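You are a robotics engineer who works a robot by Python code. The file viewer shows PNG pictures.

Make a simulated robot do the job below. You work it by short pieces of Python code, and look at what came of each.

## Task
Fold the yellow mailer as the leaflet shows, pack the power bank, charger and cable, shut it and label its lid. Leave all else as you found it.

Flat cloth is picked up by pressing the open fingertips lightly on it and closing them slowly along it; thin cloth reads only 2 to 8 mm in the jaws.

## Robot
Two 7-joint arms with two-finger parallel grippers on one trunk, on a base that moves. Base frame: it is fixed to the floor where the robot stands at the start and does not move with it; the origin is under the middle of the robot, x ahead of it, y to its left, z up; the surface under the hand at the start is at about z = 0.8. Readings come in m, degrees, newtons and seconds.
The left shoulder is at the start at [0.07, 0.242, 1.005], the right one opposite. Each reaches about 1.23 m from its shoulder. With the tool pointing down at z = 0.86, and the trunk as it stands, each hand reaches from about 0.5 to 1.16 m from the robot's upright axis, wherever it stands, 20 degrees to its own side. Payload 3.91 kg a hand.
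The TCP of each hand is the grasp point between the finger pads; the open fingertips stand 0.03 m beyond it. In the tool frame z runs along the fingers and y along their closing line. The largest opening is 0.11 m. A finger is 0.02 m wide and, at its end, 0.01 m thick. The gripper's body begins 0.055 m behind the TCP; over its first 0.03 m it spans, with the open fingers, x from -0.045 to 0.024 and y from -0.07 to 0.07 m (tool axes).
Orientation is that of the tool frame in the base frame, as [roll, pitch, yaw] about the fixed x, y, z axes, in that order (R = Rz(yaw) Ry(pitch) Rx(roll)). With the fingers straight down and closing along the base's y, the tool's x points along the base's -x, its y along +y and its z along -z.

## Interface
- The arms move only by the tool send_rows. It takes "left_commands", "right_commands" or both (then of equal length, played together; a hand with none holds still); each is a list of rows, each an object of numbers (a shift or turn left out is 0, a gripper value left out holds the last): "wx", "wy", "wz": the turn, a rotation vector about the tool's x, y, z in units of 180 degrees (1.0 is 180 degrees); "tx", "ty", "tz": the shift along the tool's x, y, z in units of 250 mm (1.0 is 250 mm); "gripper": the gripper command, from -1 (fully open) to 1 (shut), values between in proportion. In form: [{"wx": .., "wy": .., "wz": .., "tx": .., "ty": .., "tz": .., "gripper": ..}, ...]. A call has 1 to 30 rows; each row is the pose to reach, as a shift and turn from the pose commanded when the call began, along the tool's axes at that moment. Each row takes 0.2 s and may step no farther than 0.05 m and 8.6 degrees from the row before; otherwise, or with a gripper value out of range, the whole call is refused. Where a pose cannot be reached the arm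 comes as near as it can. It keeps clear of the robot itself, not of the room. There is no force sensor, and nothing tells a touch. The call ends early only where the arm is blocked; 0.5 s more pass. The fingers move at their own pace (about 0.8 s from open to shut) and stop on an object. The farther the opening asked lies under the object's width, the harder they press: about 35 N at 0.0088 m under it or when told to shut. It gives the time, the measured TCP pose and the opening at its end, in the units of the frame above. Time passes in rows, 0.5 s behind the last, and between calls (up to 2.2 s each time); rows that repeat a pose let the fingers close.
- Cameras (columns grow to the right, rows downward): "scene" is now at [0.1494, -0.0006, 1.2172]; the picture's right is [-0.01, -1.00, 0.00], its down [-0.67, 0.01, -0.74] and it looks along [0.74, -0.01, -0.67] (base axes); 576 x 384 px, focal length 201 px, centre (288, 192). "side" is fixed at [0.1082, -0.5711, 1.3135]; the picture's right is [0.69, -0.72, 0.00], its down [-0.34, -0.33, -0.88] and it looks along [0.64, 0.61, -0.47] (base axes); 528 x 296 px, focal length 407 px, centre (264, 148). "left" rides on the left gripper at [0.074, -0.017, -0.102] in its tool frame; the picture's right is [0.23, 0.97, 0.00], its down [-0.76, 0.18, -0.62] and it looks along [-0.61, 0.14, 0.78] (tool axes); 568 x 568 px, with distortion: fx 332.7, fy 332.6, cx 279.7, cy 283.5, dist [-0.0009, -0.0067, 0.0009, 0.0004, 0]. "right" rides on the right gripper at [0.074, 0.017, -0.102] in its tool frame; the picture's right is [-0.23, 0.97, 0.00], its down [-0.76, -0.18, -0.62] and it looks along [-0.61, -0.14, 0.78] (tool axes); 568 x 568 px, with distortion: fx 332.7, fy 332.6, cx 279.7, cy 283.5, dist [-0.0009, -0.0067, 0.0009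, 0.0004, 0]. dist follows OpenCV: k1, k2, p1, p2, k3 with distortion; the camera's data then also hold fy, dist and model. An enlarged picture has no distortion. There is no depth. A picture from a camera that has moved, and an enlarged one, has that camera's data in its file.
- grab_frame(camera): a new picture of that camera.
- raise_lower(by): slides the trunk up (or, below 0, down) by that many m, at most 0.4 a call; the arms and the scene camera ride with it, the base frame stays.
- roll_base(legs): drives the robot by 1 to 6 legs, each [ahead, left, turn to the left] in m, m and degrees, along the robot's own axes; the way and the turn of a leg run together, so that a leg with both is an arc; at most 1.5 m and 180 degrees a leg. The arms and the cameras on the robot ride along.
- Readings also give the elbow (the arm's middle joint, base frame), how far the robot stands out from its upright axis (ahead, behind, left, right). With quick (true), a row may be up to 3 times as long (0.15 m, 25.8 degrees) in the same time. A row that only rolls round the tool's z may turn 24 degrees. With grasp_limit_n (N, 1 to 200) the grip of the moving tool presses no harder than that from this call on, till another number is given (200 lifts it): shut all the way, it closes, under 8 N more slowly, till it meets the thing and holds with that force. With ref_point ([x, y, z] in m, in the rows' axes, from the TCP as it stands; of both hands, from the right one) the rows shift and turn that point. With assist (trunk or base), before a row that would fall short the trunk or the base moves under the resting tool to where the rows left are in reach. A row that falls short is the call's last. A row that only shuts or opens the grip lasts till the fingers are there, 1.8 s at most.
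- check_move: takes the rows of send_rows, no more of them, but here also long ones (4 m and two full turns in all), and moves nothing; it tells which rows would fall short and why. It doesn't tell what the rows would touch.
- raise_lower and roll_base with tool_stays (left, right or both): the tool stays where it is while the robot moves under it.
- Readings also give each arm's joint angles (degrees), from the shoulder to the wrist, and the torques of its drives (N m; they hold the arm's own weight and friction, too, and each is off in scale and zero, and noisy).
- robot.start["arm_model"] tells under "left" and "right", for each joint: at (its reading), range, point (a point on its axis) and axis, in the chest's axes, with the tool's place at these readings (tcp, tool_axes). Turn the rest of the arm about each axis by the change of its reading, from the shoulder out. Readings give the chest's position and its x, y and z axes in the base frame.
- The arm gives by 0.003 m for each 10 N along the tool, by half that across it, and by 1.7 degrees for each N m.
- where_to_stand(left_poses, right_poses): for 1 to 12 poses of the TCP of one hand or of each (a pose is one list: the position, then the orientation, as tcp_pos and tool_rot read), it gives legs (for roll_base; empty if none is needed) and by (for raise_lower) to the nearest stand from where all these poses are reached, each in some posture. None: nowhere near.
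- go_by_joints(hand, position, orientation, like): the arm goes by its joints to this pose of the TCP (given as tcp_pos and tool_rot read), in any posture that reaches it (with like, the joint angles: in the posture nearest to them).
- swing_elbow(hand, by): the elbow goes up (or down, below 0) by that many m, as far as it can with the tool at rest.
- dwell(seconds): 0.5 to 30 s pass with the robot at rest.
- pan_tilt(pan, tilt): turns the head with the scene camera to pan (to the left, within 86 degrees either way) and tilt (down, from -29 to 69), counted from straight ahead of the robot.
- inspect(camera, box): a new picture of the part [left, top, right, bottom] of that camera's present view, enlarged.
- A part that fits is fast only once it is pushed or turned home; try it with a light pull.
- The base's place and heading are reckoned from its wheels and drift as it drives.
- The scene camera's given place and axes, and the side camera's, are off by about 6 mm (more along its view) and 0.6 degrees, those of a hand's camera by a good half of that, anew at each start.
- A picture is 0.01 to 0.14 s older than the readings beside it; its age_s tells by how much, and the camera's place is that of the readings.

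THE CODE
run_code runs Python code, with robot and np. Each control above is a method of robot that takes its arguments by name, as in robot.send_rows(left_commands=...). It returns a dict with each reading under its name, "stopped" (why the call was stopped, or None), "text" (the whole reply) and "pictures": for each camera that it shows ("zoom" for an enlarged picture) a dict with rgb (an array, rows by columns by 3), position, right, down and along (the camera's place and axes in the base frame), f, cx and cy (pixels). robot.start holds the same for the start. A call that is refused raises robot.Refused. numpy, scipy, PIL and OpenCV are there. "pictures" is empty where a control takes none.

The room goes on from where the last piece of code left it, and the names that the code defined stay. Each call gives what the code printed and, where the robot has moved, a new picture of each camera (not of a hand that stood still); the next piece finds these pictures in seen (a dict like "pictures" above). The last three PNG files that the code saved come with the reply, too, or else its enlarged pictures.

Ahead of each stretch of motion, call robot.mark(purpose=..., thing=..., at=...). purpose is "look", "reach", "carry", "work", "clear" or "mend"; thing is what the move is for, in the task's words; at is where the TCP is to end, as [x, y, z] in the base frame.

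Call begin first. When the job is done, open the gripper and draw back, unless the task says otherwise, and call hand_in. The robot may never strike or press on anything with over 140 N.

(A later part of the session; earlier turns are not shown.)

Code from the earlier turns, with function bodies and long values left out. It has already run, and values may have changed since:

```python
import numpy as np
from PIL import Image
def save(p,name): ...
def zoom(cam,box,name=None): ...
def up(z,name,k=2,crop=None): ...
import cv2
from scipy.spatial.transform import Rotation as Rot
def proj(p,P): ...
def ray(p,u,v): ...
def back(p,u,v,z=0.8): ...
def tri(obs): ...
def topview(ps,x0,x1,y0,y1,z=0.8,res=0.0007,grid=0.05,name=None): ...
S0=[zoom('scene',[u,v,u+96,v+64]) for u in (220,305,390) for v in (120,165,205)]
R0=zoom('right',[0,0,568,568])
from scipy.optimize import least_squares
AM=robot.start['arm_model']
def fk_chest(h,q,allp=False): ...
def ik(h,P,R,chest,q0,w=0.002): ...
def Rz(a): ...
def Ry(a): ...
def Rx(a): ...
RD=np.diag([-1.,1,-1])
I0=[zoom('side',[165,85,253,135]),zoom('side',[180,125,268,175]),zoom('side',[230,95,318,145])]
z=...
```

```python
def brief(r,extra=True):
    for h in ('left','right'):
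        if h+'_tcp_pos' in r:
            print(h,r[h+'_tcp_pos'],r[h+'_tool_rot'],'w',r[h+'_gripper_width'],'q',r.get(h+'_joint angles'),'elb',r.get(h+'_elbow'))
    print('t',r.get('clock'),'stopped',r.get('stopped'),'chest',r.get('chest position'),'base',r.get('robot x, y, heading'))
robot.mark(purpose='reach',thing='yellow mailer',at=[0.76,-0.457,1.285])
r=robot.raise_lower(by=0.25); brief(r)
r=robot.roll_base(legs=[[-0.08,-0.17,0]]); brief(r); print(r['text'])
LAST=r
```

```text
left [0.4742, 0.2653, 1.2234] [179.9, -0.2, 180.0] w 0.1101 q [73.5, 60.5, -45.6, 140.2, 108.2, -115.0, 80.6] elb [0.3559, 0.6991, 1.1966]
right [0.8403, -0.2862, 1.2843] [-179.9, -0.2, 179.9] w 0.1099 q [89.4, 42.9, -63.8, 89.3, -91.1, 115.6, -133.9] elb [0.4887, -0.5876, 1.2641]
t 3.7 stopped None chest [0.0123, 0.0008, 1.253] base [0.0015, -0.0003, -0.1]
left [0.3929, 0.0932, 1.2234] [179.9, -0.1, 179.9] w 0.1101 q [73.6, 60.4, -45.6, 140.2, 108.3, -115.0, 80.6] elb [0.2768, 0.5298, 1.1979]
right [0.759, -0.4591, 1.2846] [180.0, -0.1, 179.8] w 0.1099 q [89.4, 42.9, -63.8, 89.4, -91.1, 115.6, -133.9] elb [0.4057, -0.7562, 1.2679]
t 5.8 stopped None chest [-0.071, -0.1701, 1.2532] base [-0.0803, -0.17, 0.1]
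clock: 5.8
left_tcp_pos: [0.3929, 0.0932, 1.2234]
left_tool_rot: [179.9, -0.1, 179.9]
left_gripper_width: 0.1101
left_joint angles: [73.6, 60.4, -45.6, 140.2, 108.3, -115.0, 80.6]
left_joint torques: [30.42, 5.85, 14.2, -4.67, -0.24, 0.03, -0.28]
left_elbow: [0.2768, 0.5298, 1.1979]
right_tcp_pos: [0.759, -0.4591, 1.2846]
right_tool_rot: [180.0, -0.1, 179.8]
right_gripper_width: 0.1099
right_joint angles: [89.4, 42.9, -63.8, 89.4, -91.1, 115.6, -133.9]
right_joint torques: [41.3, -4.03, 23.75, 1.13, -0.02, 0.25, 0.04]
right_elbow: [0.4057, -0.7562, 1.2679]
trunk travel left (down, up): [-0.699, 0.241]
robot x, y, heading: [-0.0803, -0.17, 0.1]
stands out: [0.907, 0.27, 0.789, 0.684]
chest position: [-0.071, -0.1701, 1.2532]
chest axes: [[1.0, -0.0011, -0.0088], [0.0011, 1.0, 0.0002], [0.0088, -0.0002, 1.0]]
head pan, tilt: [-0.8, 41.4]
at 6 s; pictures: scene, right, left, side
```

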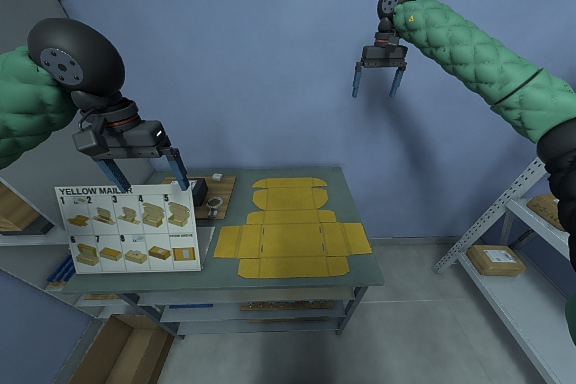

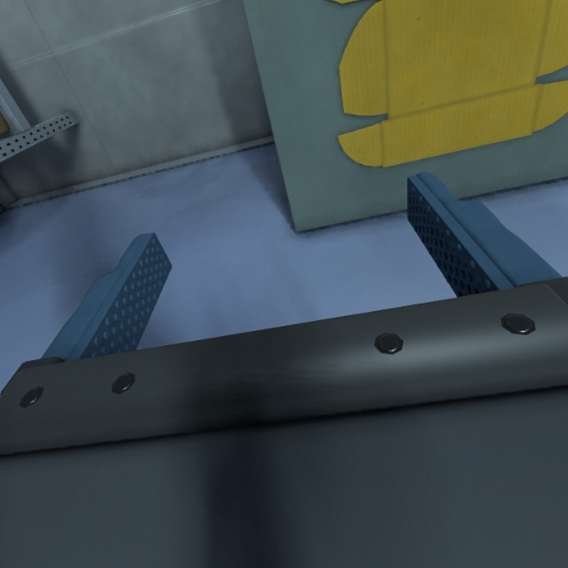

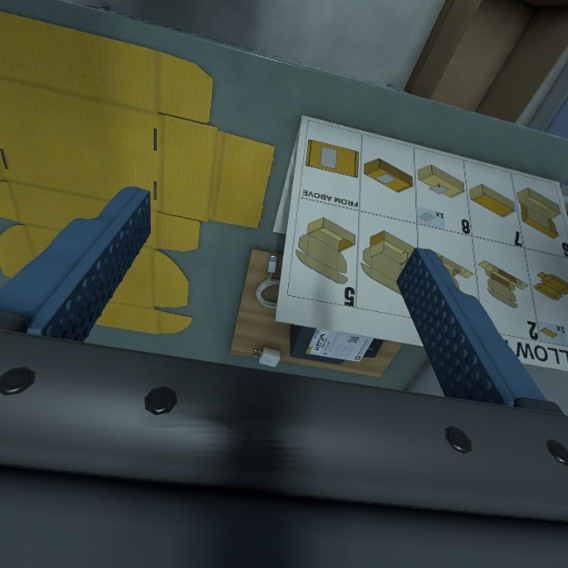

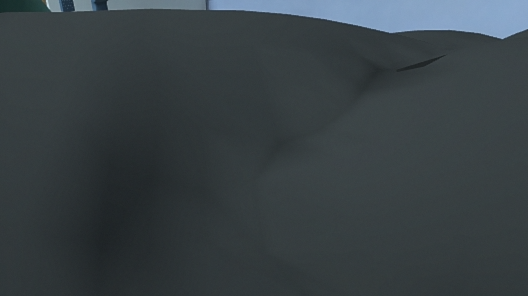

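```python
z=zoom('scene',[55,180,130,235]); up(z,'a.png')
z=zoom('scene',[115,180,200,237]); up(z,'b.png')
S1=[zoom('scene',[u,v,u+96,v+64]) for u in (205,285) for v in (165,222)]
topview(S1,0.33,1.03,-0.52,0.2,name='c.png')
L1=[zoom('left',[0,0,230,230]),zoom('left',[100,100,400,400])]
R1=[zoom('right',[280,0,568,288])]
ST1={k:v for k,v in LAST.items() if k!='pictures'}
```

```text
at 6 s; pictures: a.png, b.png, c.png
```

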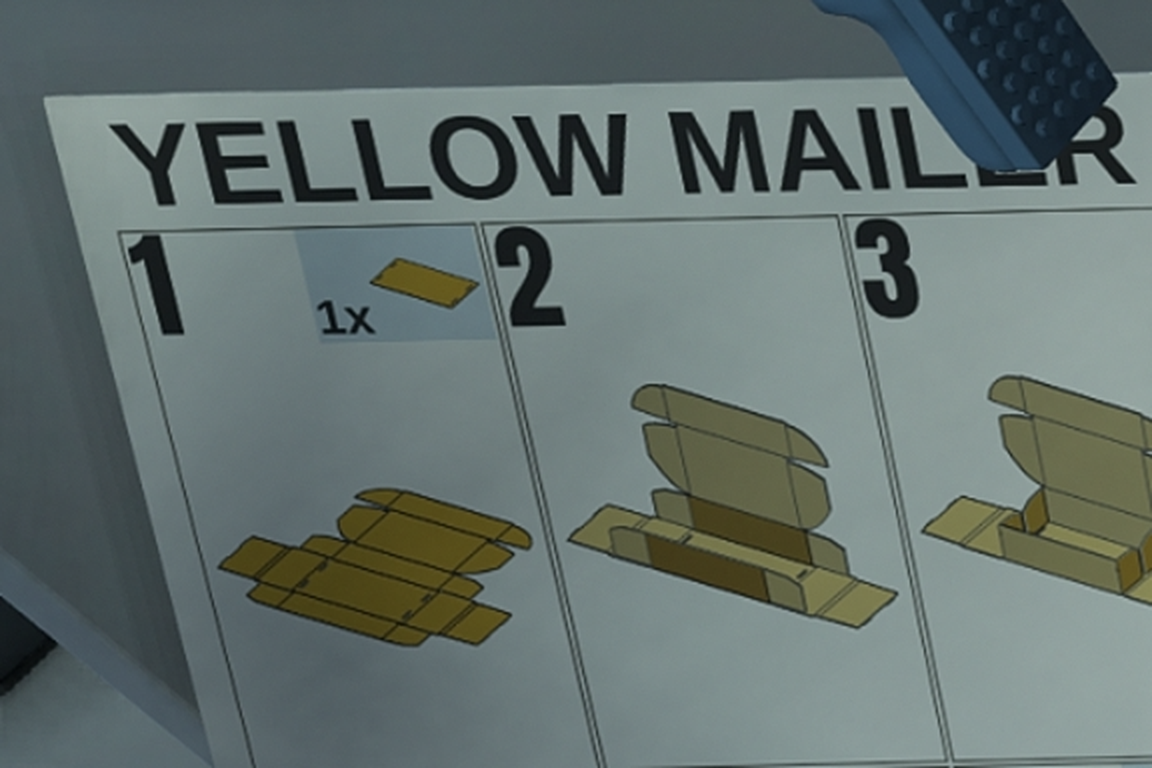

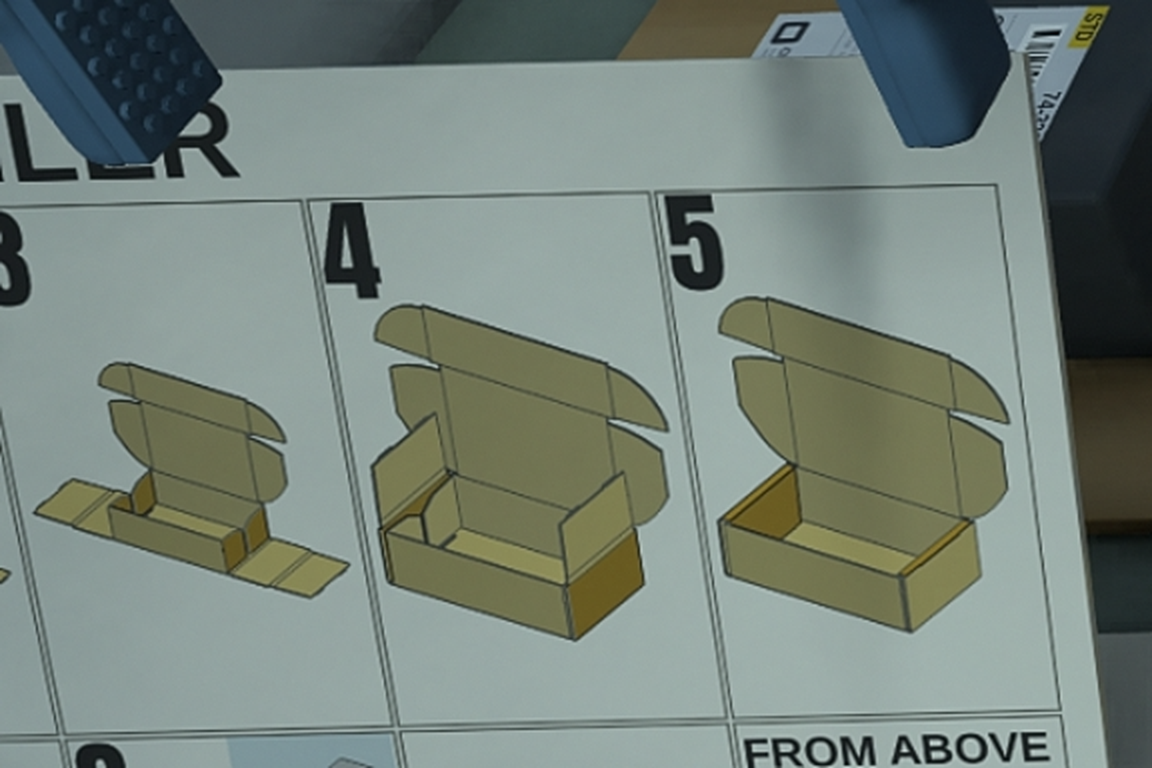

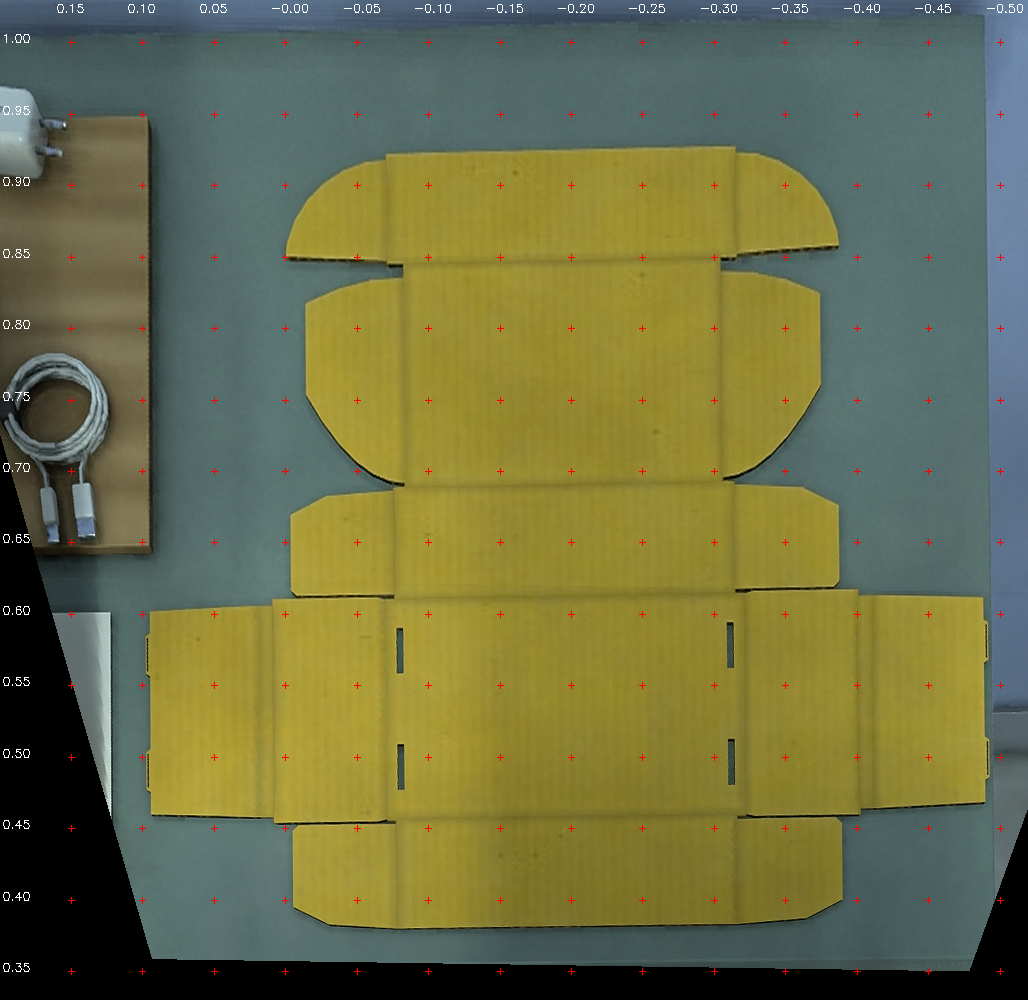

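```python
P0=robot.start['pictures']; P1=seen
print('leaflet top right',tri([(P0['scene'],220.5,111),(P0['side'],173,68),(P1['scene'],194.6,180.5)]))
print('leaflet bottom right',tri([(P0['scene'],231,248.5),(P0['side'],126,203),(P1['scene'],201.5,270)]))
print('leaflet top left ray', back(P1['scene'],54.5,187,z=1.02))
CH=np.array(LAST['chest position']); CA=np.array(LAST['chest axes']).T
def fk(h,q):
    p,R,pts=fk_chest(h,q,True); return CA@p+CH,CA@R,pts@CA.T+CH
def ikw(h,P,R,q0=None,w=0.002):
    if q0 is None: q0=LAST[h+'_joint angles']
    return ik(h,CA.T@(np.array(P)-CH),CA.T@R,np.zeros(3),q0,w)
for lean in (0,20):
    R=Rx(-lean)@Rz(-90)@RD
    q,ep,er=ikw('left',[0.61,-0.13,0.83],R); print(lean,R[:,2],np.round(q),ep,er); print(fk('left',q)[2])
print(fk('left',LAST['left_joint angles'])[2])
```

```text
leaflet top right (array([0.5708, 0.1255, 1.065 ]), [0.0064, 0.0035, 0.0093])
leaflet bottom right (array([0.413 , 0.1249, 0.8046]), [0.0035, 0.0023, 0.0047])
leaflet top left ray [0.6046 0.6167 1.02  ]
0 [ 0.  0. -1.] [ 75.  33. -97. 105.  74. -79. -15.] 1.0163944190337902e-06 0.0012860724345330494
[[-0.0098 -0.0148  1.2541]
 [-0.0097  0.0718  1.2541]
 [ 0.1224  0.1591  1.2189]
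 [ 0.4487  0.3316  1.1271]
 [ 0.5234  0.1916  1.0859]
 [ 0.61   -0.13    1.02  ]
 [ 0.6101 -0.13    0.965 ]]
20 [ 0.     -0.342  -0.9397] [ 62.  39. -82. 107.  75. -68. -24.] 7.818590754257746e-07 0.000633203953224995
[[-0.0098 -0.0148  1.2541]
 [-0.0097  0.0718  1.2541]
 [ 0.1024  0.1732  1.1953]
 [ 0.3868  0.3809  1.0516]
 [ 0.4794  0.2477  1.0278]
 [ 0.61   -0.065   1.0086]
 [ 0.6101 -0.0838  0.9568]]
[[-0.0098 -0.0148  1.2541]
 [-0.0097  0.0718  1.2541]
 [ 0.0673  0.2128  1.2316]
 [ 0.2765  0.5286  1.1975]
 [ 0.3332  0.3963  1.276 ]
 [ 0.3816  0.0927  1.42  ]
 [ 0.3822  0.0927  1.365 ]]
at 6 s; pictures: none, as the robot has not moved
```

```python
robot.mark(purpose='reach',thing='yellow mailer',at=[0.393,0.093,1.223])
r=robot.raise_lower(by=0.21,tool_stays='both'); brief(r)
LAST=r; CH=np.array(LAST['chest position']); CA=np.array(LAST['chest axes']).T
print(r['text'])
```

```text
left [0.3923, 0.0956, 1.2221] [179.9, -0.1, 180.0] w 0.1101 q [52.9, 65.7, -56.2, 143.9, 80.5, -101.0, 72.8] elb [0.201, 0.5533, 1.3285]
right [0.7572, -0.4573, 1.2833] [-179.9, -0.1, 179.9] w 0.1099 q [76.4, 46.6, -68.4, 94.9, -98.8, 102.0, -134.4] elb [0.3785, -0.7797, 1.3814]
t 9.6 stopped None chest [-0.0694, -0.1686, 1.4619] base [-0.0802, -0.1697, 0.2]
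clock: 9.6
left_tcp_pos: [0.3923, 0.0956, 1.2221]
left_tool_rot: [179.9, -0.1, 180.0]
left_gripper_width: 0.1101
left_joint angles: [52.9, 65.7, -56.2, 143.9, 80.5, -101.0, 72.8]
left_joint torques: [27.94, 17.14, 14.57, 1.49, -0.14, 0.14, -0.34]
left_elbow: [0.201, 0.5533, 1.3285]
right_tcp_pos: [0.7572, -0.4573, 1.2833]
right_tool_rot: [-179.9, -0.1, 179.9]
right_gripper_width: 0.1099
right_joint angles: [76.4, 46.6, -68.4, 94.9, -98.8, 102.0, -134.4]
right_joint torques: [38.69, 0.38, 25.81, 3.8, 0.18, 0.09, 0.19]
right_elbow: [0.3785, -0.7797, 1.3814]
trunk travel left (down, up): [-0.909, 0.031]
robot x, y, heading: [-0.0802, -0.1697, 0.2]
stands out: [0.901, 0.27, 0.809, 0.706]
chest position: [-0.0694, -0.1686, 1.4619]
chest axes: [[1.0, -0.0007, -0.0086], [0.0007, 1.0, -0.0005], [0.0086, 0.0005, 1.0]]
head pan, tilt: [-0.8, 41.4]
at 10 s; pictures: scene, side
```

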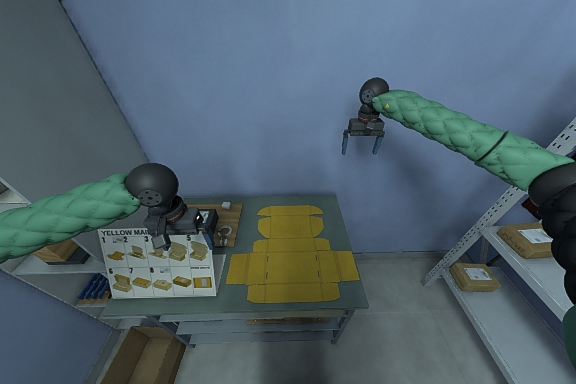

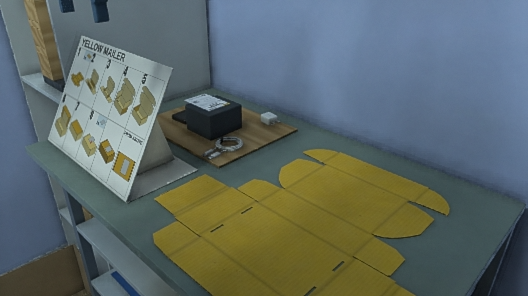

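```python
ST2={k:v for k,v in LAST.items() if k!='pictures'}
S2=[zoom('scene',[u,v,u+96,v+64]) for u in (215,280) for v in (192,245)]
D2=[zoom('side',[u,v,u+132,v+74]) for u in (140,250,360) for v in (100,140,185,222)]
L2=[zoom('left',[0,0,230,230]),zoom('left',[100,100,400,400])]
R2=[zoom('right',[280,0,568,288])]
RES=0.0005; TV=(0.33,1.03,-0.53,0.17)
def yel(im):
    im=im.astype(np.float32); y=(im[...,0]+im[...,1])/2-im[...,2]
    ref=np.percentile(y[y>30],50) if (y>30).sum()>100 else 100
    return np.clip((y/ref-0.15)/0.5,0,1)
views={'S0':('scene',0,S0),'S1':('scene',1,S1),'S2':('scene',1,S2),'D2':('side',None,D2),'R0':('right',0,[R0]),'R1':('right',1,R1),'L1':('left',1,L1[::-1]),'L2':('left',1,L2[::-1]),'R2':('right',1,R2)}
TVS={k:topview(v[2],*TV,res=RES,grid=0) for k,v in views.items()}
# feature guesses in S1 top view (pixels of the earlier c.png, 0.7 mm, origin x=1.03,y=0.2)
fp={'tuckL':(386,155),'tuckR':(735,146),'wingL':(287,257),'wingR':(838,246),'gapL':(403,271),'gapR':(721,264),'dustL1':(305,302),'dustR1':(820,292),'dustL2':(306,395),'dustR2':(821,385),
'bearL':(291,513),'bearR':(839,505),'outLb':(273,599),'outRb':(858,589),'inLb':(150,611),'inRb':(983,597),'inLf':(151,814),'inRf':(985,803),'outLf':(274,822),'outRf':(860,815),
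'fearL':(293,907),'fearR':(842,899),'slotLb':(400,650),'slotLf':(401,767),'slotRb':(730,645),'slotRf':(731,762),'notchL':(395,486),'notchR':(733,481)}
FP={k:np.array([1.03-(v[1]+.5)*0.0007,0.2-(v[0]+.5)*0.0007]) for k,v in fp.items()}
def w2t(p): return np.array([(TV[3]-p[1])/RES-.5,(TV[1]-p[0])/RES-.5])
def t2w(c): return np.array([TV[1]-(c[1]+.5)*RES,TV[3]-(c[0]+.5)*RES])
YS={k:cv2.GaussianBlur(yel(v),(0,0),1.5) for k,v in TVS.items()}
def match(Yref,Y,img,p,hw=36,sr=40):
    c=np.round(w2t(p)).astype(int)
    T=Yref[c[1]-hw:c[1]+hw+1,c[0]-hw:c[0]+hw+1]
    if min(c)-hw-sr<0: return None
    S=Y[c[1]-hw-sr:c[1]+hw+sr+1,c[0]-hw-sr:c[0]+hw+sr+1]
    if S.shape!=(2*(hw+sr)+1,)*2: return None
    m=cv2.matchTemplate(S,T,cv2.TM_SQDIFF)/T.size
    j,i=np.unravel_index(m.argmin(),m.shape)
    if not(0<i<2*sr and 0<j<2*sr): return None
    sub=lambda a,b,c_:0.5*(a-c_)/(a-2*b+c_+1e-12)
    d=np.array([i-sr+sub(*m[j,i-1:i+2]),j-sr+sub(*m[j-1:j+2,i])])
    cc=(c+d).astype(int)
    if (img[cc[1]-hw:cc[1]+hw,cc[0]-hw:cc[0]+hw].sum(-1)==0).mean()>0.02: return None
    return t2w(c+d),float(m.min())
OBS=[]
for k in views:
    n=0;s=''
    for f,p in FP.items():
        m=match(YS['S1'],YS[k],TVS[k],p)
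        if m and m[1]<0.012: OBS.append((k,f,m[0],m[1])); s+=' %s(%.3f)'%(f,m[1])
    print(k,s)
Image.fromarray(TVS['L2']).resize((1000,1000)).save('a.png');Image.fromarray(TVS['D2']).resize((1000,1000)).save('b.png')
```

```text
S0  tuckL(0.001) tuckR(0.000) wingL(0.000) wingR(0.000) gapL(0.001) gapR(0.001) dustL1(0.000) dustR1(0.000) dustL2(0.000) dustR2(0.000) bearL(0.000) bearR(0.000) outLb(0.000) outRb(0.001) inLb(0.000) inRb(0.000) inLf(0.000) inRf(0.000) outLf(0.000) outRf(0.001) fearL(0.000) fearR(0.000) slotLb(0.001) slotLf(0.002) slotRb(0.000) slotRf(0.001) notchL(0.000) notchR(0.001)
S1  tuckL(0.000) tuckR(0.000) wingL(0.000) wingR(0.000) gapL(0.000) gapR(0.000) dustL1(0.000) dustR1(0.000) dustL2(0.000) dustR2(0.000) bearL(0.000) bearR(0.000) outLb(0.000) outRb(0.000) inLb(0.000) inRb(0.000) inLf(0.000) inRf(0.000) outLf(0.000) outRf(0.000) fearL(0.000) fearR(0.000) slotLb(0.000) slotLf(0.000) slotRb(0.000) slotRf(0.000) notchL(0.000) notchR(0.000)
S2  tuckL(0.000) tuckR(0.000) wingL(0.000) wingR(0.000) gapL(0.001) gapR(0.000) dustL1(0.000) dustR1(0.000) dustL2(0.000) dustR2(0.000) bearL(0.000) bearR(0.000) outLb(0.000) outRb(0.000) inLb(0.000) inRb(0.000) inLf(0.000) inRf(0.000) outLf(0.000) outRf(0.000) fearL(0.000) fearR(0.000) slotLb(0.000) slotLf(0.000) slotRb(0.000) slotRf(0.000) notchL(0.001) notchR(0.000)
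D2  tuckL(0.001) tuckR(0.001) wingL(0.001) wingR(0.001) gapL(0.001) gapR(0.001) dustL1(0.001) dustR1(0.000) dustL2(0.000) dustR2(0.000) bearL(0.000) bearR(0.000) outLb(0.001) outRb(0.002) inLb(0.000) inLf(0.000) outLf(0.001) fearL(0.000) slotLb(0.001) slotLf(0.001) slotRb(0.001) notchL(0.001) notchR(0.001)
R0  tuckL(0.000) tuckR(0.001) wingR(0.001) gapL(0.002) gapR(0.002) dustR1(0.001) dustR2(0.000)
R1  tuckL(0.001) tuckR(0.001) wingR(0.001) gapL(0.002) gapR(0.002) dustR1(0.000) dustR2(0.000)
L1  tuckL(0.001) wingL(0.000) gapL(0.001) dustL1(0.000) dustL2(0.000) bearL(0.000) outLb(0.001) inLb(0.000) inLf(0.000) outLf(0.002) fearL(0.000) slotLf(0.000) notchL(0.001)
L2  tuckL(0.001) wingL(0.000) gapL(0.001) dustL1(0.000) dustL2(0.000) bearL(0.000) outLb(0.001) inLb(0.000) inLf(0.000) outLf(0.002) fearL(0.000) slotLf(0.001) notchL(0.002)
R2  tuckL(0.000) tuckR(0.001) wingR(0.000) gapL(0.002) gapR(0.002) dustR1(0.000) dustR2(0.000)
at 10 s; pictures: a.png, b.png
```

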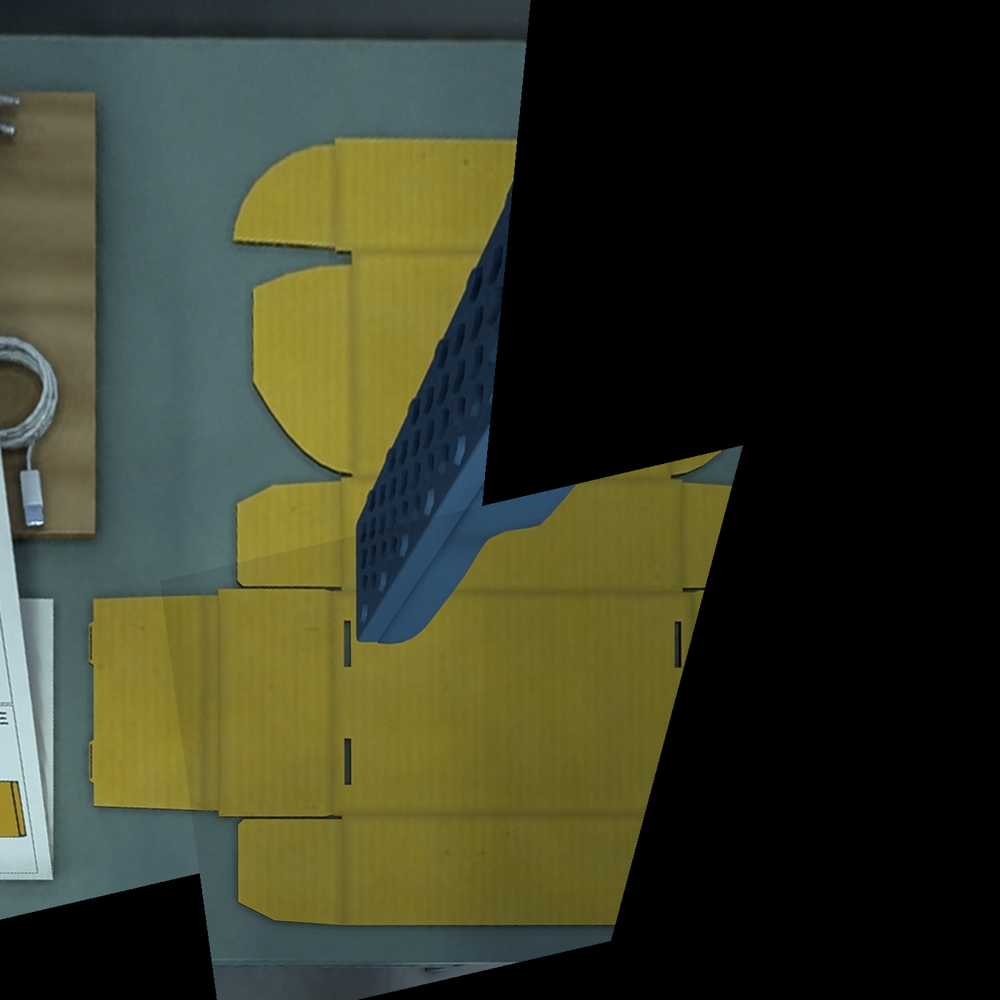

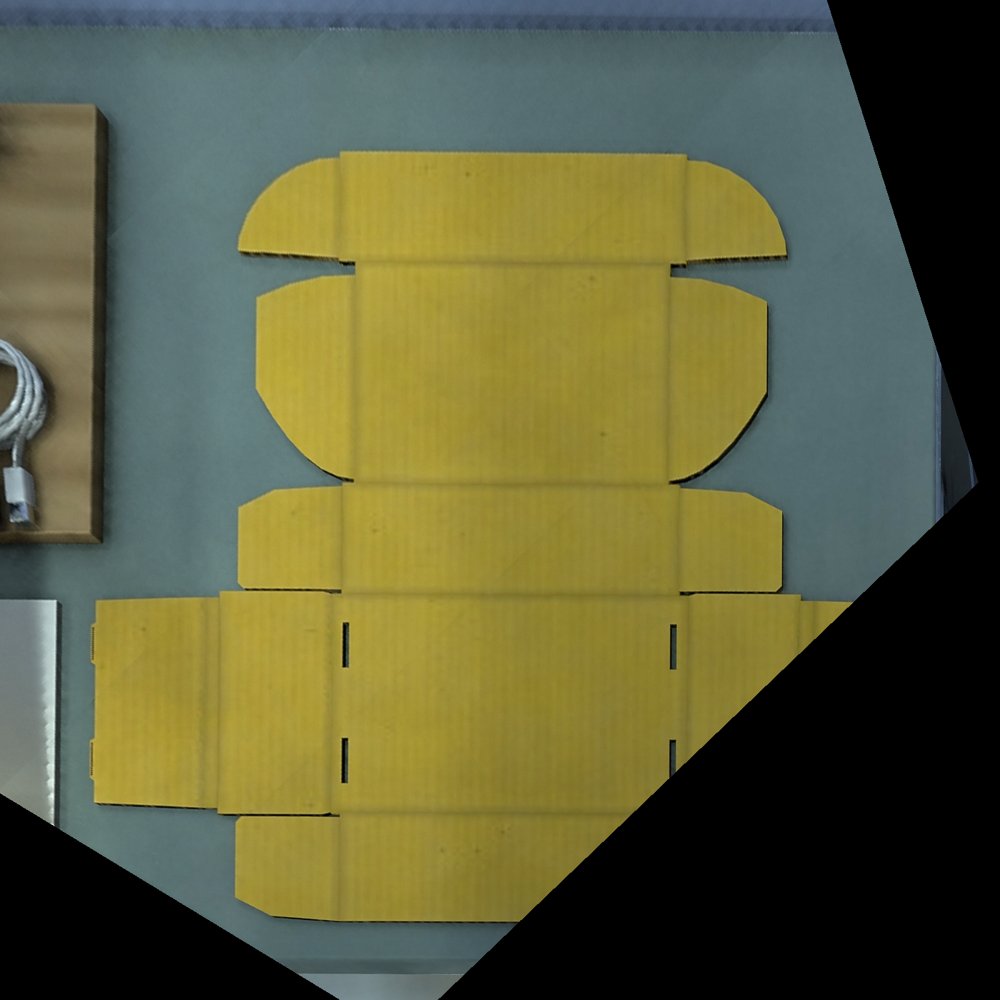

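```python
FT={'left':[zoom('left',[80,160,180,260]),zoom('left',[375,225,475,325])],'right':[zoom('right',[100,210,200,310]),zoom('right',[385,150,485,250])]}
def toolR(st,h): return Rot.from_euler('xyz',st[h+'_tool_rot'],degrees=True).as_matrix()
ims=[]
for h in FT:
    row=[]
    for z,s in zip(FT[h],(-1,1)):
        im=np.clip(z['rgb']*1.8,0,255).astype(np.uint8).copy(); w=ST2[h+'_gripper_width']/2
        for x in (-.01,.01):
            for zz in (0.03,0.02):
                uv=proj(z,np.array(ST2[h+'_tcp_pos'])+toolR(ST2,h)@np.array([x,s*w,zz]))
                cv2.drawMarker(im,tuple(int(a) for a in uv),(255,0,0),0,9)
                if zz==0.03: print(h,s,x,uv)
        row.append(im)
    ims.append(np.hstack(row))
Image.fromarray(ims[0]).save('a.png');Image.fromarray(ims[1]).save('b.png')
```

```text
left -1 -0.01 [428.8239 390.1338]
left -1 0.01 [428.7067 156.4725]
left 1 -0.01 [ 37.4069 273.1448]
left 1 0.01 [138.5001  81.7986]
right -1 -0.01 [435.3536 348.5258]
right -1 0.01 [334.5275 157.9904]
right 1 -0.01 [ 90.4055 439.7469]
right 1 0.01 [ 89.1542 206.7906]
at 10 s; pictures: a.png, b.png
```

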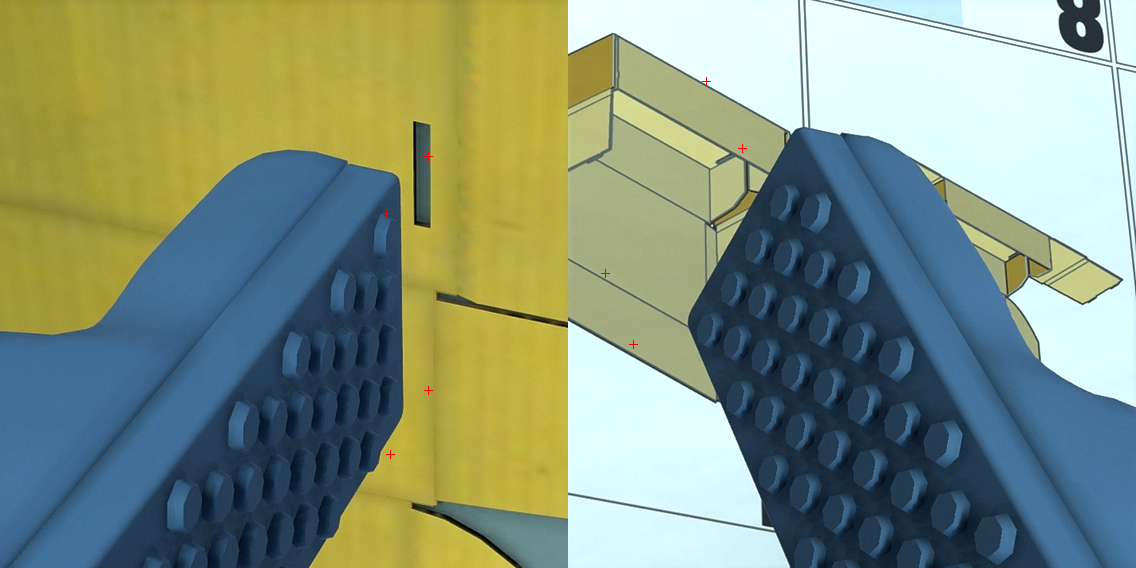

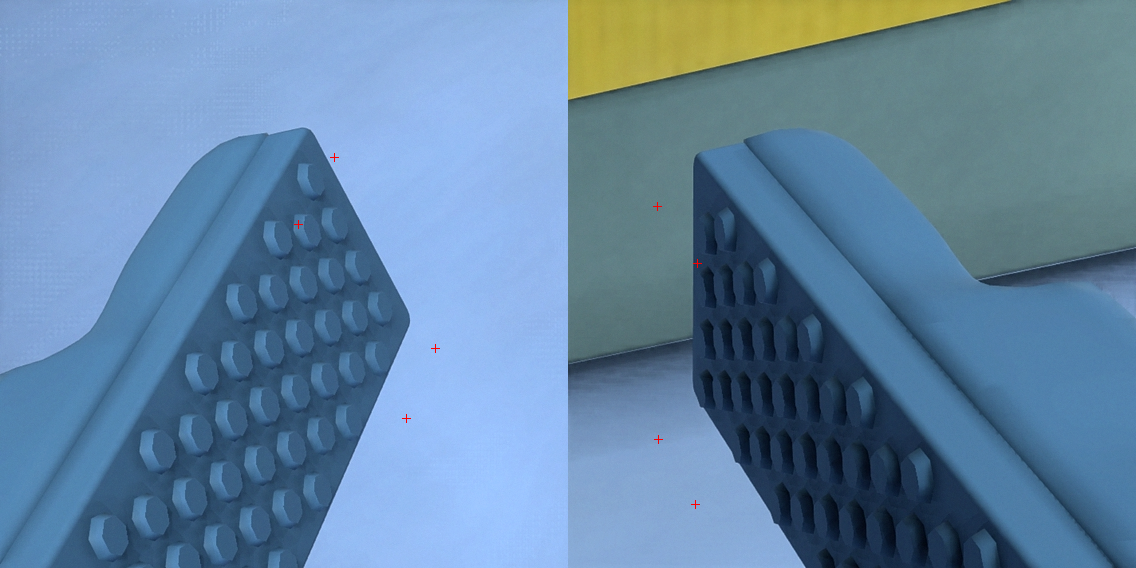

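```python
FOBS=[('left',0,-1,.01,399,175),('left',0,-1,-.01,403,417),('left',1,1,.01,227,126),('left',1,1,-.01,120,322),
      ('right',0,-1,.01,309,126),('right',0,-1,-.01,411,323),('right',1,1,.01,126,154),('right',1,1,-.01,125,396)]
CAMS=['scene','side','left','right']
def corr(p,e):
    A=np.array([p['right'],p['down'],p['along']],float).T
    U,_,Vt=np.linalg.svd(A); A=U@Vt
    q=dict(p); q['position']=np.asarray(p['position'],float)+A@e[:3]
    A2=A@Rot.from_rotvec(e[3:]).as_matrix(); q['right'],q['down'],q['along']=A2.T
    return q
names=list(FP)
def unpack(x):
    E={c:x[6*i:6*i+6] for i,c in enumerate(CAMS)}
    return E,x[24:27],x[27],x[28:31],{n:x[31+2*i:33+2*i] for i,n in enumerate(names)}
def resid(x,extra=None):
    E,od,zb,fg,PT=unpack(x); out=[]
    cache={k:corr(v[2][0],E[v[0]]) for k,v in views.items()}
    for k,f,xy,sc in OBS:
        cam,st,ps=views[k]; p=ps[0]
        uv=proj(p,[xy[0],xy[1],0.8])
        P=np.r_[PT[f],zb]
        if st==0: P=Rz(np.degrees(od[2]))@P+np.r_[od[:2],0]
        out+=list((proj(cache[k],P)-uv)/p['f']/0.0006)
    for h,i,s,xx,u,v in FOBS:
        z=FT[h][i]; P=np.array(ST2[h+'_tcp_pos'])+toolR(ST2,h)@np.array([np.sign(xx)*fg[1],s*(ST2[h+'_gripper_width']/2+fg[0]),fg[2]])
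        out+=list((proj(corr(z,E[h]),P)-[u,v])/z['f']/0.002)
    for c in CAMS:
        k=0.55 if c in('left','right') else 1
        out+=list(E[c][:3]/(np.array([.004,.004,.007])*k))+list(E[c][3:]/(np.radians(.45)*k))
    out+=list(od/np.array([.004,.004,.005]))+[(zb-.802)/.004]+list((fg-[.001,.01,.03])/[.0007,.0005,.0005])
    return np.array(out)
x0=np.r_[np.zeros(27),.802,.001,.01,.03,np.concatenate([FP[n] for n in names])]
s=least_squares(resid,x0,x_scale=0.001,loss='soft_l1')
E,od,zb,fg,PT=unpack(s.x); XBA=s.x
print('rms',np.sqrt(np.mean(s.fun**2)))
cov=np.linalg.inv(s.jac.T@s.jac); sd=np.sqrt(np.diag(cov))
for c in CAMS: print(c,E[c][:3]*1000,np.degrees(E[c][3:]))
print(od,zb,sd[27],fg, 'pt sd',sd[31:35])
for n in names: print(n,PT[n])
rr=s.fun[:2*len(OBS)].reshape(-1,2)
for k in views: m=[o[0]==k for o in OBS]; print(k,rr[m].mean(0),rr[m].std(0))
```

```text
rms 0.9147861808871105
scene [-0.5343  3.6465  6.0273] [ 0.3566 -0.1315  0.7563]
side [ 1.3892  1.2891 -4.2572] [ 0.1261 -0.0009 -0.4184]
left [-1.4931 -3.5165  6.0209] [ 0.0432 -0.3976 -0.1728]
right [-0.0863  3.0699  0.2072] [ 0.0017 -0.0495  0.1084]
[0.0007 0.0023 0.0004] 0.8022849746603854 0.0019045528568638994 [0.0024 0.0101 0.0299] pt sd [0.0013 0.0007 0.0012 0.0006]
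tuckL [ 0.9252 -0.069 ]
tuckR [ 0.9257 -0.3118]
wingL [0.8547 0.0005]
wingR [ 0.8547 -0.3823]
gapL [ 0.8435 -0.0803]
gapR [ 0.8436 -0.3015]
dustL1 [ 0.8228 -0.0117]
dustR1 [ 0.8225 -0.3696]
dustL2 [ 0.7575 -0.0124]
dustR2 [ 0.7582 -0.3701]
bearL [ 0.6751 -0.0013]
bearR [ 0.674  -0.3815]
outLb [0.6149 0.0118]
outRb [ 0.6151 -0.3938]
inLb [0.6079 0.098 ]
inRb [ 0.6082 -0.4798]
inLf [0.4659 0.0976]
inRf [ 0.4659 -0.4796]
outLf [0.4592 0.0116]
outRf [ 0.4584 -0.3939]
fearL [ 0.3997 -0.0009]
fearR [ 0.4002 -0.3811]
slotLb [ 0.578  -0.0764]
slotLf [ 0.4962 -0.077 ]
slotRb [ 0.5777 -0.3053]
slotRf [ 0.4963 -0.3057]
notchL [ 0.6927 -0.0736]
notchR [ 0.6918 -0.3083]
S0 [0.0458 0.0172] [0.3766 0.2697]
S1 [-0.0699  0.0621] [0.1795 0.2116]
S2 [ 0.0477 -0.0894] [0.1981 0.1929]
D2 [-0.0105 -0.012 ] [0.4334 0.3005]
R0 [ 0.0473 -0.0112] [0.5336 0.1259]
R1 [2.6607 0.4447] [0.7301 0.2592]
L1 [ 0.7486 -1.2184] [0.314  0.6507]
L2 [-0.9893  1.2929] [0.8771 0.9042]
R2 [-3.6187 -0.4786] [1.4865 0.4887]
at 10 s; pictures: none, as the robot has not moved
```

```python
def cz(cam,box,name=None):
    z=corr(zoom(cam,box),E[cam])
    if name: up(z,name)
    return z
S0c=[corr(p,E['scene']) for p in S0]
for p in S0c:
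    Ro=Rz(np.degrees(od[2])).T; p['position']=Ro@(p['position']-np.r_[od[:2],0])
    for k in('right','down','along'): p[k]=Ro@p[k]
topview(S0c,0.37,0.71,-0.50,-0.16,z=zb,res=0.0003,grid=0.02,name='a.png')
topview(S0c,0.66,0.94,-0.42,-0.16,z=zb,res=0.0003,grid=0.02,name='b.png')
T=topview(S0c,0.37,0.94,-0.50,0.12,z=zb,res=0.0002,grid=0).astype(float)
from scipy.signal import find_peaks
from scipy.ndimage import gaussian_filter1d as g1
def prof_x(ya,yb):
    v=T[:,int((0.12-ya)/.0002):int((0.12-yb)/.0002),0].mean(1); xs=0.94-(np.arange(len(v))+.5)*.0002
    d=g1(v,40)-g1(v,5); pk,_=find_peaks(d,height=2.5); gr=np.abs(np.gradient(g1(v,2))); pe,_=find_peaks(gr,height=2.5)
    print('x creases',xs[pk],'edges',xs[pe])
def prof_y(xa,xb):
    v=T[int((0.94-xa)/.0002):int((0.94-xb)/.0002),:,0].mean(0); ys=0.12-(np.arange(len(v))+.5)*.0002
    d=g1(v,40)-g1(v,5); pk,_=find_peaks(d,height=3.5); gr=np.abs(np.gradient(g1(v,2))); pe,_=find_peaks(gr,height=2.5)
    print('y creases',ys[pk]+.191,'edges',ys[pe]+.191)
prof_x(-0.17,-0.28)
for a in ((.44,.41),(.555,.52),(.505,.487),(.665,.63),(.81,.77),(.868,.858)): print(a);prof_y(*a)
```

```text
x creases [0.9291 0.8481 0.6915 0.6135 0.4599 0.3827] edges [0.9267 0.3843 0.3831]
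(0.44, 0.41)
y creases [ 0.1923  0.1177  0.0585  0.0513 -0.1171 -0.1923 -0.2963] edges [ 0.1903 -0.1903]
(0.555, 0.52)
y creases [ 0.2913  0.2133  0.2029  0.1245 -0.1243 -0.2021 -0.2125 -0.2907] edges [ 0.2893 -0.2891 -0.2915]
(0.505, 0.487)
y creases [ 0.2941  0.2137  0.2029  0.1143 -0.1153 -0.2021 -0.2125 -0.2911 -0.2941] edges [ 0.2925  0.2915  0.2905  0.1169  0.1123 -0.1121 -0.1149 -0.1167 -0.2903 -0.2913 -0.2925]
(0.665, 0.63)
y creases [ 0.2873  0.1925  0.1183 -0.1171 -0.1923] edges [ 0.2889  0.1905 -0.1901]
(0.81, 0.77)
y creases [ 0.2871  0.1813  0.1105 -0.1093 -0.1807 -0.2939] edges [ 0.2887  0.2869  0.1793 -0.1787 -0.2909 -0.2921]
(0.868, 0.858)
y creases [ 0.2869  0.1943  0.1219 -0.1211 -0.1937 -0.2939] edges [ 0.2885  0.2869  0.1923 -0.1913 -0.2921]
at 10 s; pictures: a.png, b.png
```

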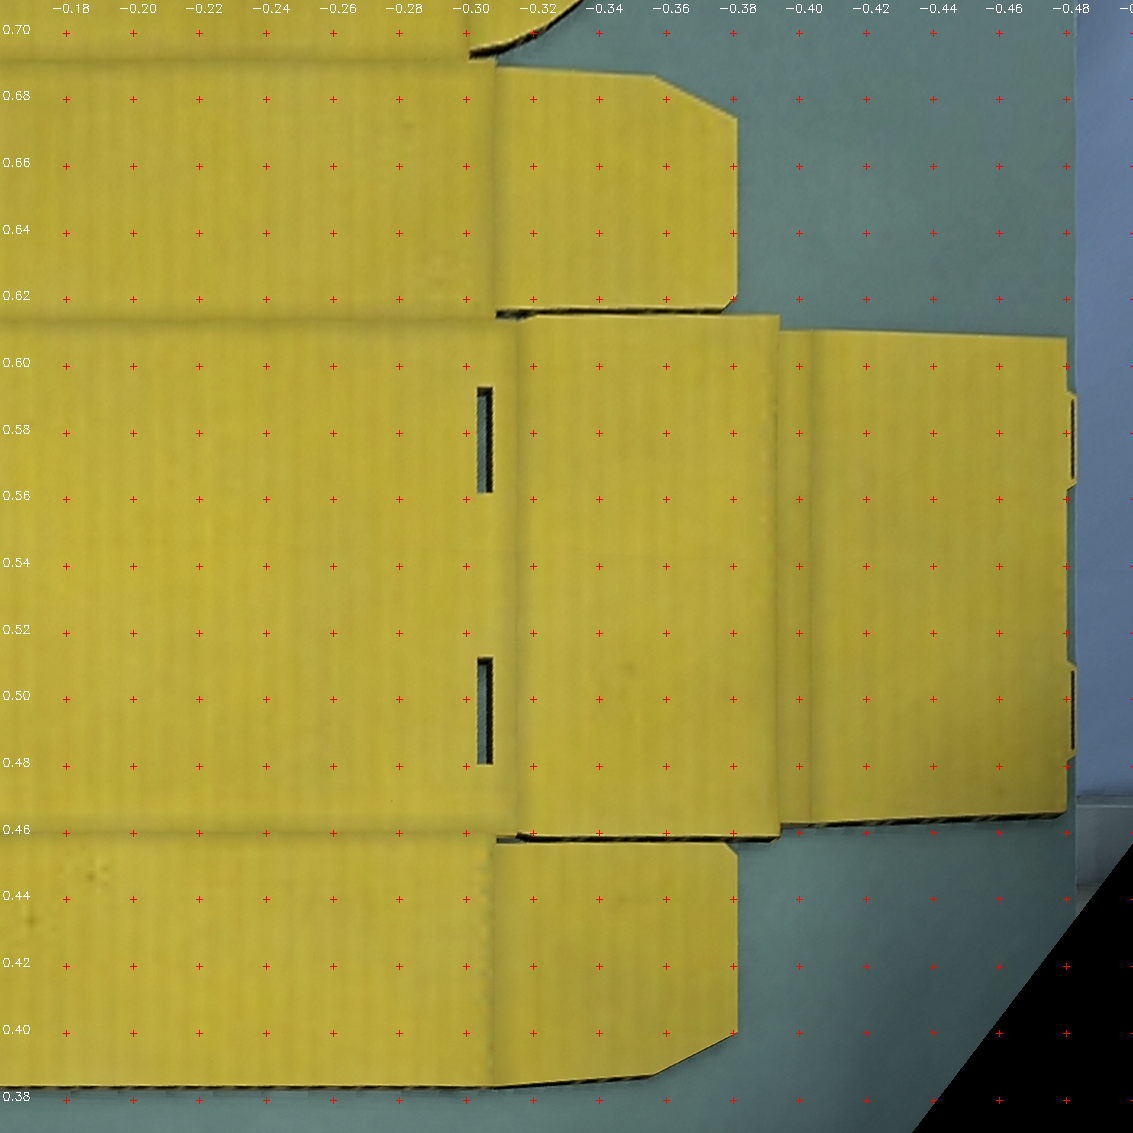

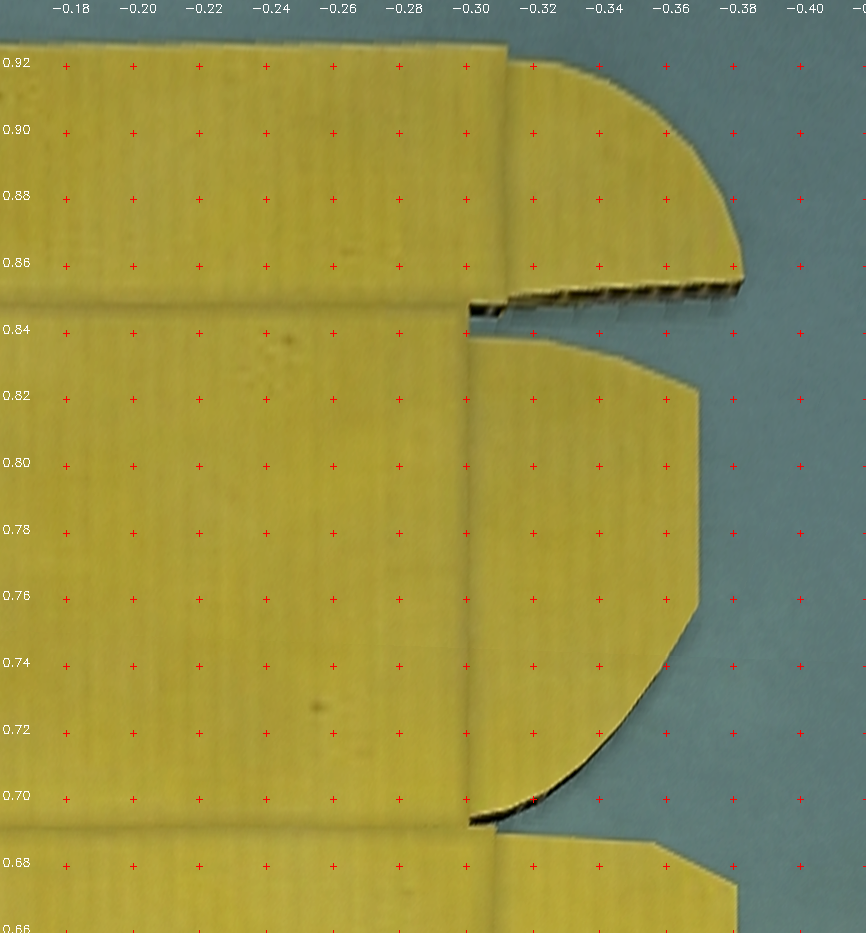

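```python
from scipy.spatial.transform import Slerp
from scipy.interpolate import CubicSpline, PchipInterpolator
CMD={h:[np.array(LAST[h+'_tcp_pos']),toolR(LAST,h)] for h in('left','right')}
GRIP={'left':0.11,'right':0.11}
def gcmd(w): return float(np.clip(1-2*w/0.11,-1,1))
def meas(h): return np.array(LAST[h+'_tcp_pos']),toolR(LAST,h)
def sync(*hs):
    for h in hs: CMD[h]=list(meas(h))
def ang(Ra,Rb): return np.degrees(np.linalg.norm(Rot.from_matrix(Ra.T@Rb).as_rotvec()))
def path(h,keys,v=0.035,w=7.0,n=None,ease=True,smooth=0.02,start=None):
    """keys: list of (P,R,width|None[,speed]); returns rows (P,R,width) through them with rounded corners"""
    st=start or (CMD[h][0],CMD[h][1],GRIP[h])
    Ps=[np.array(st[0],float)];Rs=[st[1]];Gs=[st[2]];T=[0]
    for k in keys:
        P=Ps[-1] if k[0] is None else np.array(k[0],float); R=Rs[-1] if k[1] is None else k[1]; g=Gs[-1] if k[2] is None else k[2]
        vv=k[3] if len(k)>3 else v
        T.append(T[-1]+max(np.linalg.norm(P-Ps[-1])/vv,ang(Rs[-1],R)/w,abs(g-Gs[-1])/0.04,1e-3)); Ps.append(P);Rs.append(R);Gs.append(g)
    T=np.array(T); tot=T[-1]; N=n or max(1,int(np.ceil(tot+(1.5 if ease and tot>1.5 else 0))))
    if ease and N>3:
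        wt=np.ones(N); wt[0]=wt[-1]=0.45; wt[1]=wt[-2]=0.85
    else: wt=np.ones(N)
    ts=np.clip(np.cumsum(wt)/wt.sum()*tot,0,tot); sl=Slerp(T,Rot.from_matrix(np.array(Rs))); Ps=np.array(Ps)
    out=np.array([[np.interp(t,T,Ps[:,i]) for i in range(3)] for t in ts])
    if smooth and N>3:
        full=np.vstack([Ps[0],out]); ref=full.copy(); tt=np.r_[0,ts]
        for it in range(3):
            a=((tt[1:-1]-tt[:-2])/(tt[2:]-tt[:-2]))[:,None]
            full[1:-1]=0.5*full[1:-1]+0.5*((1-a)*full[:-2]+a*full[2:])
            d=full-ref; nn=np.linalg.norm(d,axis=1,keepdims=True); full=ref+d*np.minimum(1,smooth/np.maximum(nn,1e-9))
        out=full[1:]
    return [(out[i],sl(t).as_matrix(),float(np.interp(t,T,Gs))) for i,t in enumerate(ts)]
def mkrows(h,poses):
    P0_,R0_=CMD[h]; rows=[]
    for P,R,g in poses:
        t=R0_.T@(np.array(P)-P0_)/0.25; w=Rot.from_matrix(R0_.T@R).as_rotvec()/np.pi
        row=dict(tx=float(t[0]),ty=float(t[1]),tz=float(t[2]),wx=float(w[0]),wy=float(w[1]),wz=float(w[2]))
        if g is not None: row['gripper']=gcmd(g)
        rows.append(row)
    return rows
def pad(left,right):
    if left and right:
        n=max(len(left),len(right)); left=left+[left[-1]]*(n-len(left)); right=right+[right[-1]]*(n-len(right))
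    return left,right
LOG=[]
def play(left=None,right=None,quiet=False,**kw):
    global LAST,CH,CA
    left,right=pad(left,right); n=len(left or right); nc=int(np.ceil(n/30)); sz=int(np.ceil(n/nc))
    for i in range(0,n,sz):
        a={}
        if left: a['left_commands']=mkrows('left',left[i:i+sz])
        if right: a['right_commands']=mkrows('right',right[i:i+sz])
        r=robot.send_rows(**a,**kw); LAST=r; CH=np.array(r['chest position']); CA=np.array(r['chest axes']).T
        for h,ps in(('left',left),('right',right)):
            if ps:
                P,R,g=ps[i:i+sz][-1]; CMD[h]=[np.array(P,float),R]
                if g is not None: GRIP[h]=g
        LOG.append(({k:v for k,v in r.items() if k!='pictures'},{h:[c.copy() for c in CMD[h]] for h in CMD}))
        if r['stopped']:
            print('STOPPED',r['stopped']); print(r['text']); status(); raise RuntimeError('stopped')
    if not quiet: status()
    return r
def status():
    for h in('left','right'):
        P,R=meas(h)
        print(h,'P',P,'err mm',np.round((P-CMD[h][0])*1000,1),'rot err',np.round(np.degrees(Rot.from_matrix(R@CMD[h][1].T).as_rotvec()),1),'w',LAST[h+'_gripper_width'],'q',LAST[h+'_joint angles'],'elb',LAST[h+'_elbow'])
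    print('t',LAST['clock'],'chest',LAST['chest position'])
def jac(h,q):
    p,R,_=fk(h,q); J=np.zeros((6,7))
    for i in range(7):
        d=np.array(q,float); d[i]+=0.01; p2,R2_,_=fk(h,d)
        J[:3,i]=(p2-p)/np.radians(.01); J[3:,i]=Rot.from_matrix(R2_@R.T).as_rotvec()/np.radians(.01)
    return p,R,J
def simq(h,poses,q=None):
    q=np.array(LAST[h+'_joint angles'] if q is None else q,float); rg=np.array(AM[h]['range']); out=[]
    for P,R,g in poses:
        for it in range(6):
            p,r,J=jac(h,q); e=np.r_[P-p,Rot.from_matrix(R@r.T).as_rotvec()]
            if np.linalg.norm(e)<2e-4: break
            act=np.ones(7)
            for k in range(3):
                Ja=J*act; dq=np.degrees(Ja.T@np.linalg.solve(Ja@Ja.T+1e-5*np.eye(6),e))
                bad=((q+dq<rg[:,0])|(q+dq>rg[:,1]))&(act>0)
                if not bad.any(): break
                act[bad]=0
            q=np.clip(q+dq,rg[:,0],rg[:,1])
        out.append((q.copy(),np.linalg.norm(e)))
    return out
LF=np.array([[0.413+(0.571-0.413)*a,y,0.805+0.26*a] for a in np.linspace(0,1,12) for y in np.linspace(0.125,0.6,20)])
def segd(Q,a,b):
    t=np.clip((Q-a)@(b-a)/((b-a)@(b-a)),0,1); return np.linalg.norm(Q-(a+t[:,None]*(b-a)),axis=1).min()
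def check(left=None,right=None,real=True):
    left,right=pad(left,right)
    for h,ps in(('left',left),('right',right)):
        if not ps: continue
        qs=simq(h,ps); dm=9
        for q,e in qs:
            p,R,pts=fk(h,q); dm=min(dm,segd(LF,pts[3],pts[5])-0.06,segd(LF,pts[5],p-R[:,2]*0.07)-0.07)
        print(h,len(ps),'rows; q end',np.round(qs[-1][0]),'max err',round(max(e for q,e in qs),4),'leaflet clr',round(dm,3),'elbow',pts[3])
    if real:
        n=len(left or right); idx=sorted(set(np.linspace(0,n-1,min(n,30)).round().astype(int))); a={}
        if left: a['left_commands']=mkrows('left',[left[i] for i in idx])
        if right: a['right_commands']=mkrows('right',[right[i] for i in idx])
        print(robot.check_move(**a)['text'])
def tcp_from(tip,R,off):
    "TCP position so that tool point off lies at tip"
    return np.array(tip,float)-R@np.array(off,float)
RL=Rx(-10)@Rz(-90)@RD
RR=Ry(-2.5)@Rz(-90)@RD
PL=tcp_from([0.60,-0.11,0.825],RL,[0,0,0.03])
PR=tcp_from([0.379,-0.265,0.82],RR,[0,-0.055,0.03])
pl=path('left',[([0.50,-0.05,1.12],Rx(-4)@Rz(-40)@RD,None),(PL+[0,0,0.06],RL,None),(PL,RL,None)],v=0.04)
pr=path('right',[(PR+[0,0,0.07],RR,None),(PR,RR,None)],v=0.04)
check(pl,pr)
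```

```text
left 17 rows; q end [ 48.  34. -80.  96.  59. -71. -29.] max err 0.0 leaflet clr 0.019 elbow [0.3464 0.3446 1.1553]
right 17 rows; q end [  37.   40.  -79.  115. -139.   84.  -16.] max err 0.0 leaflet clr 0.323 elbow [ 0.2591 -0.7316  1.1165]
every row is in reach
at 10 s; pictures: scene, side
```

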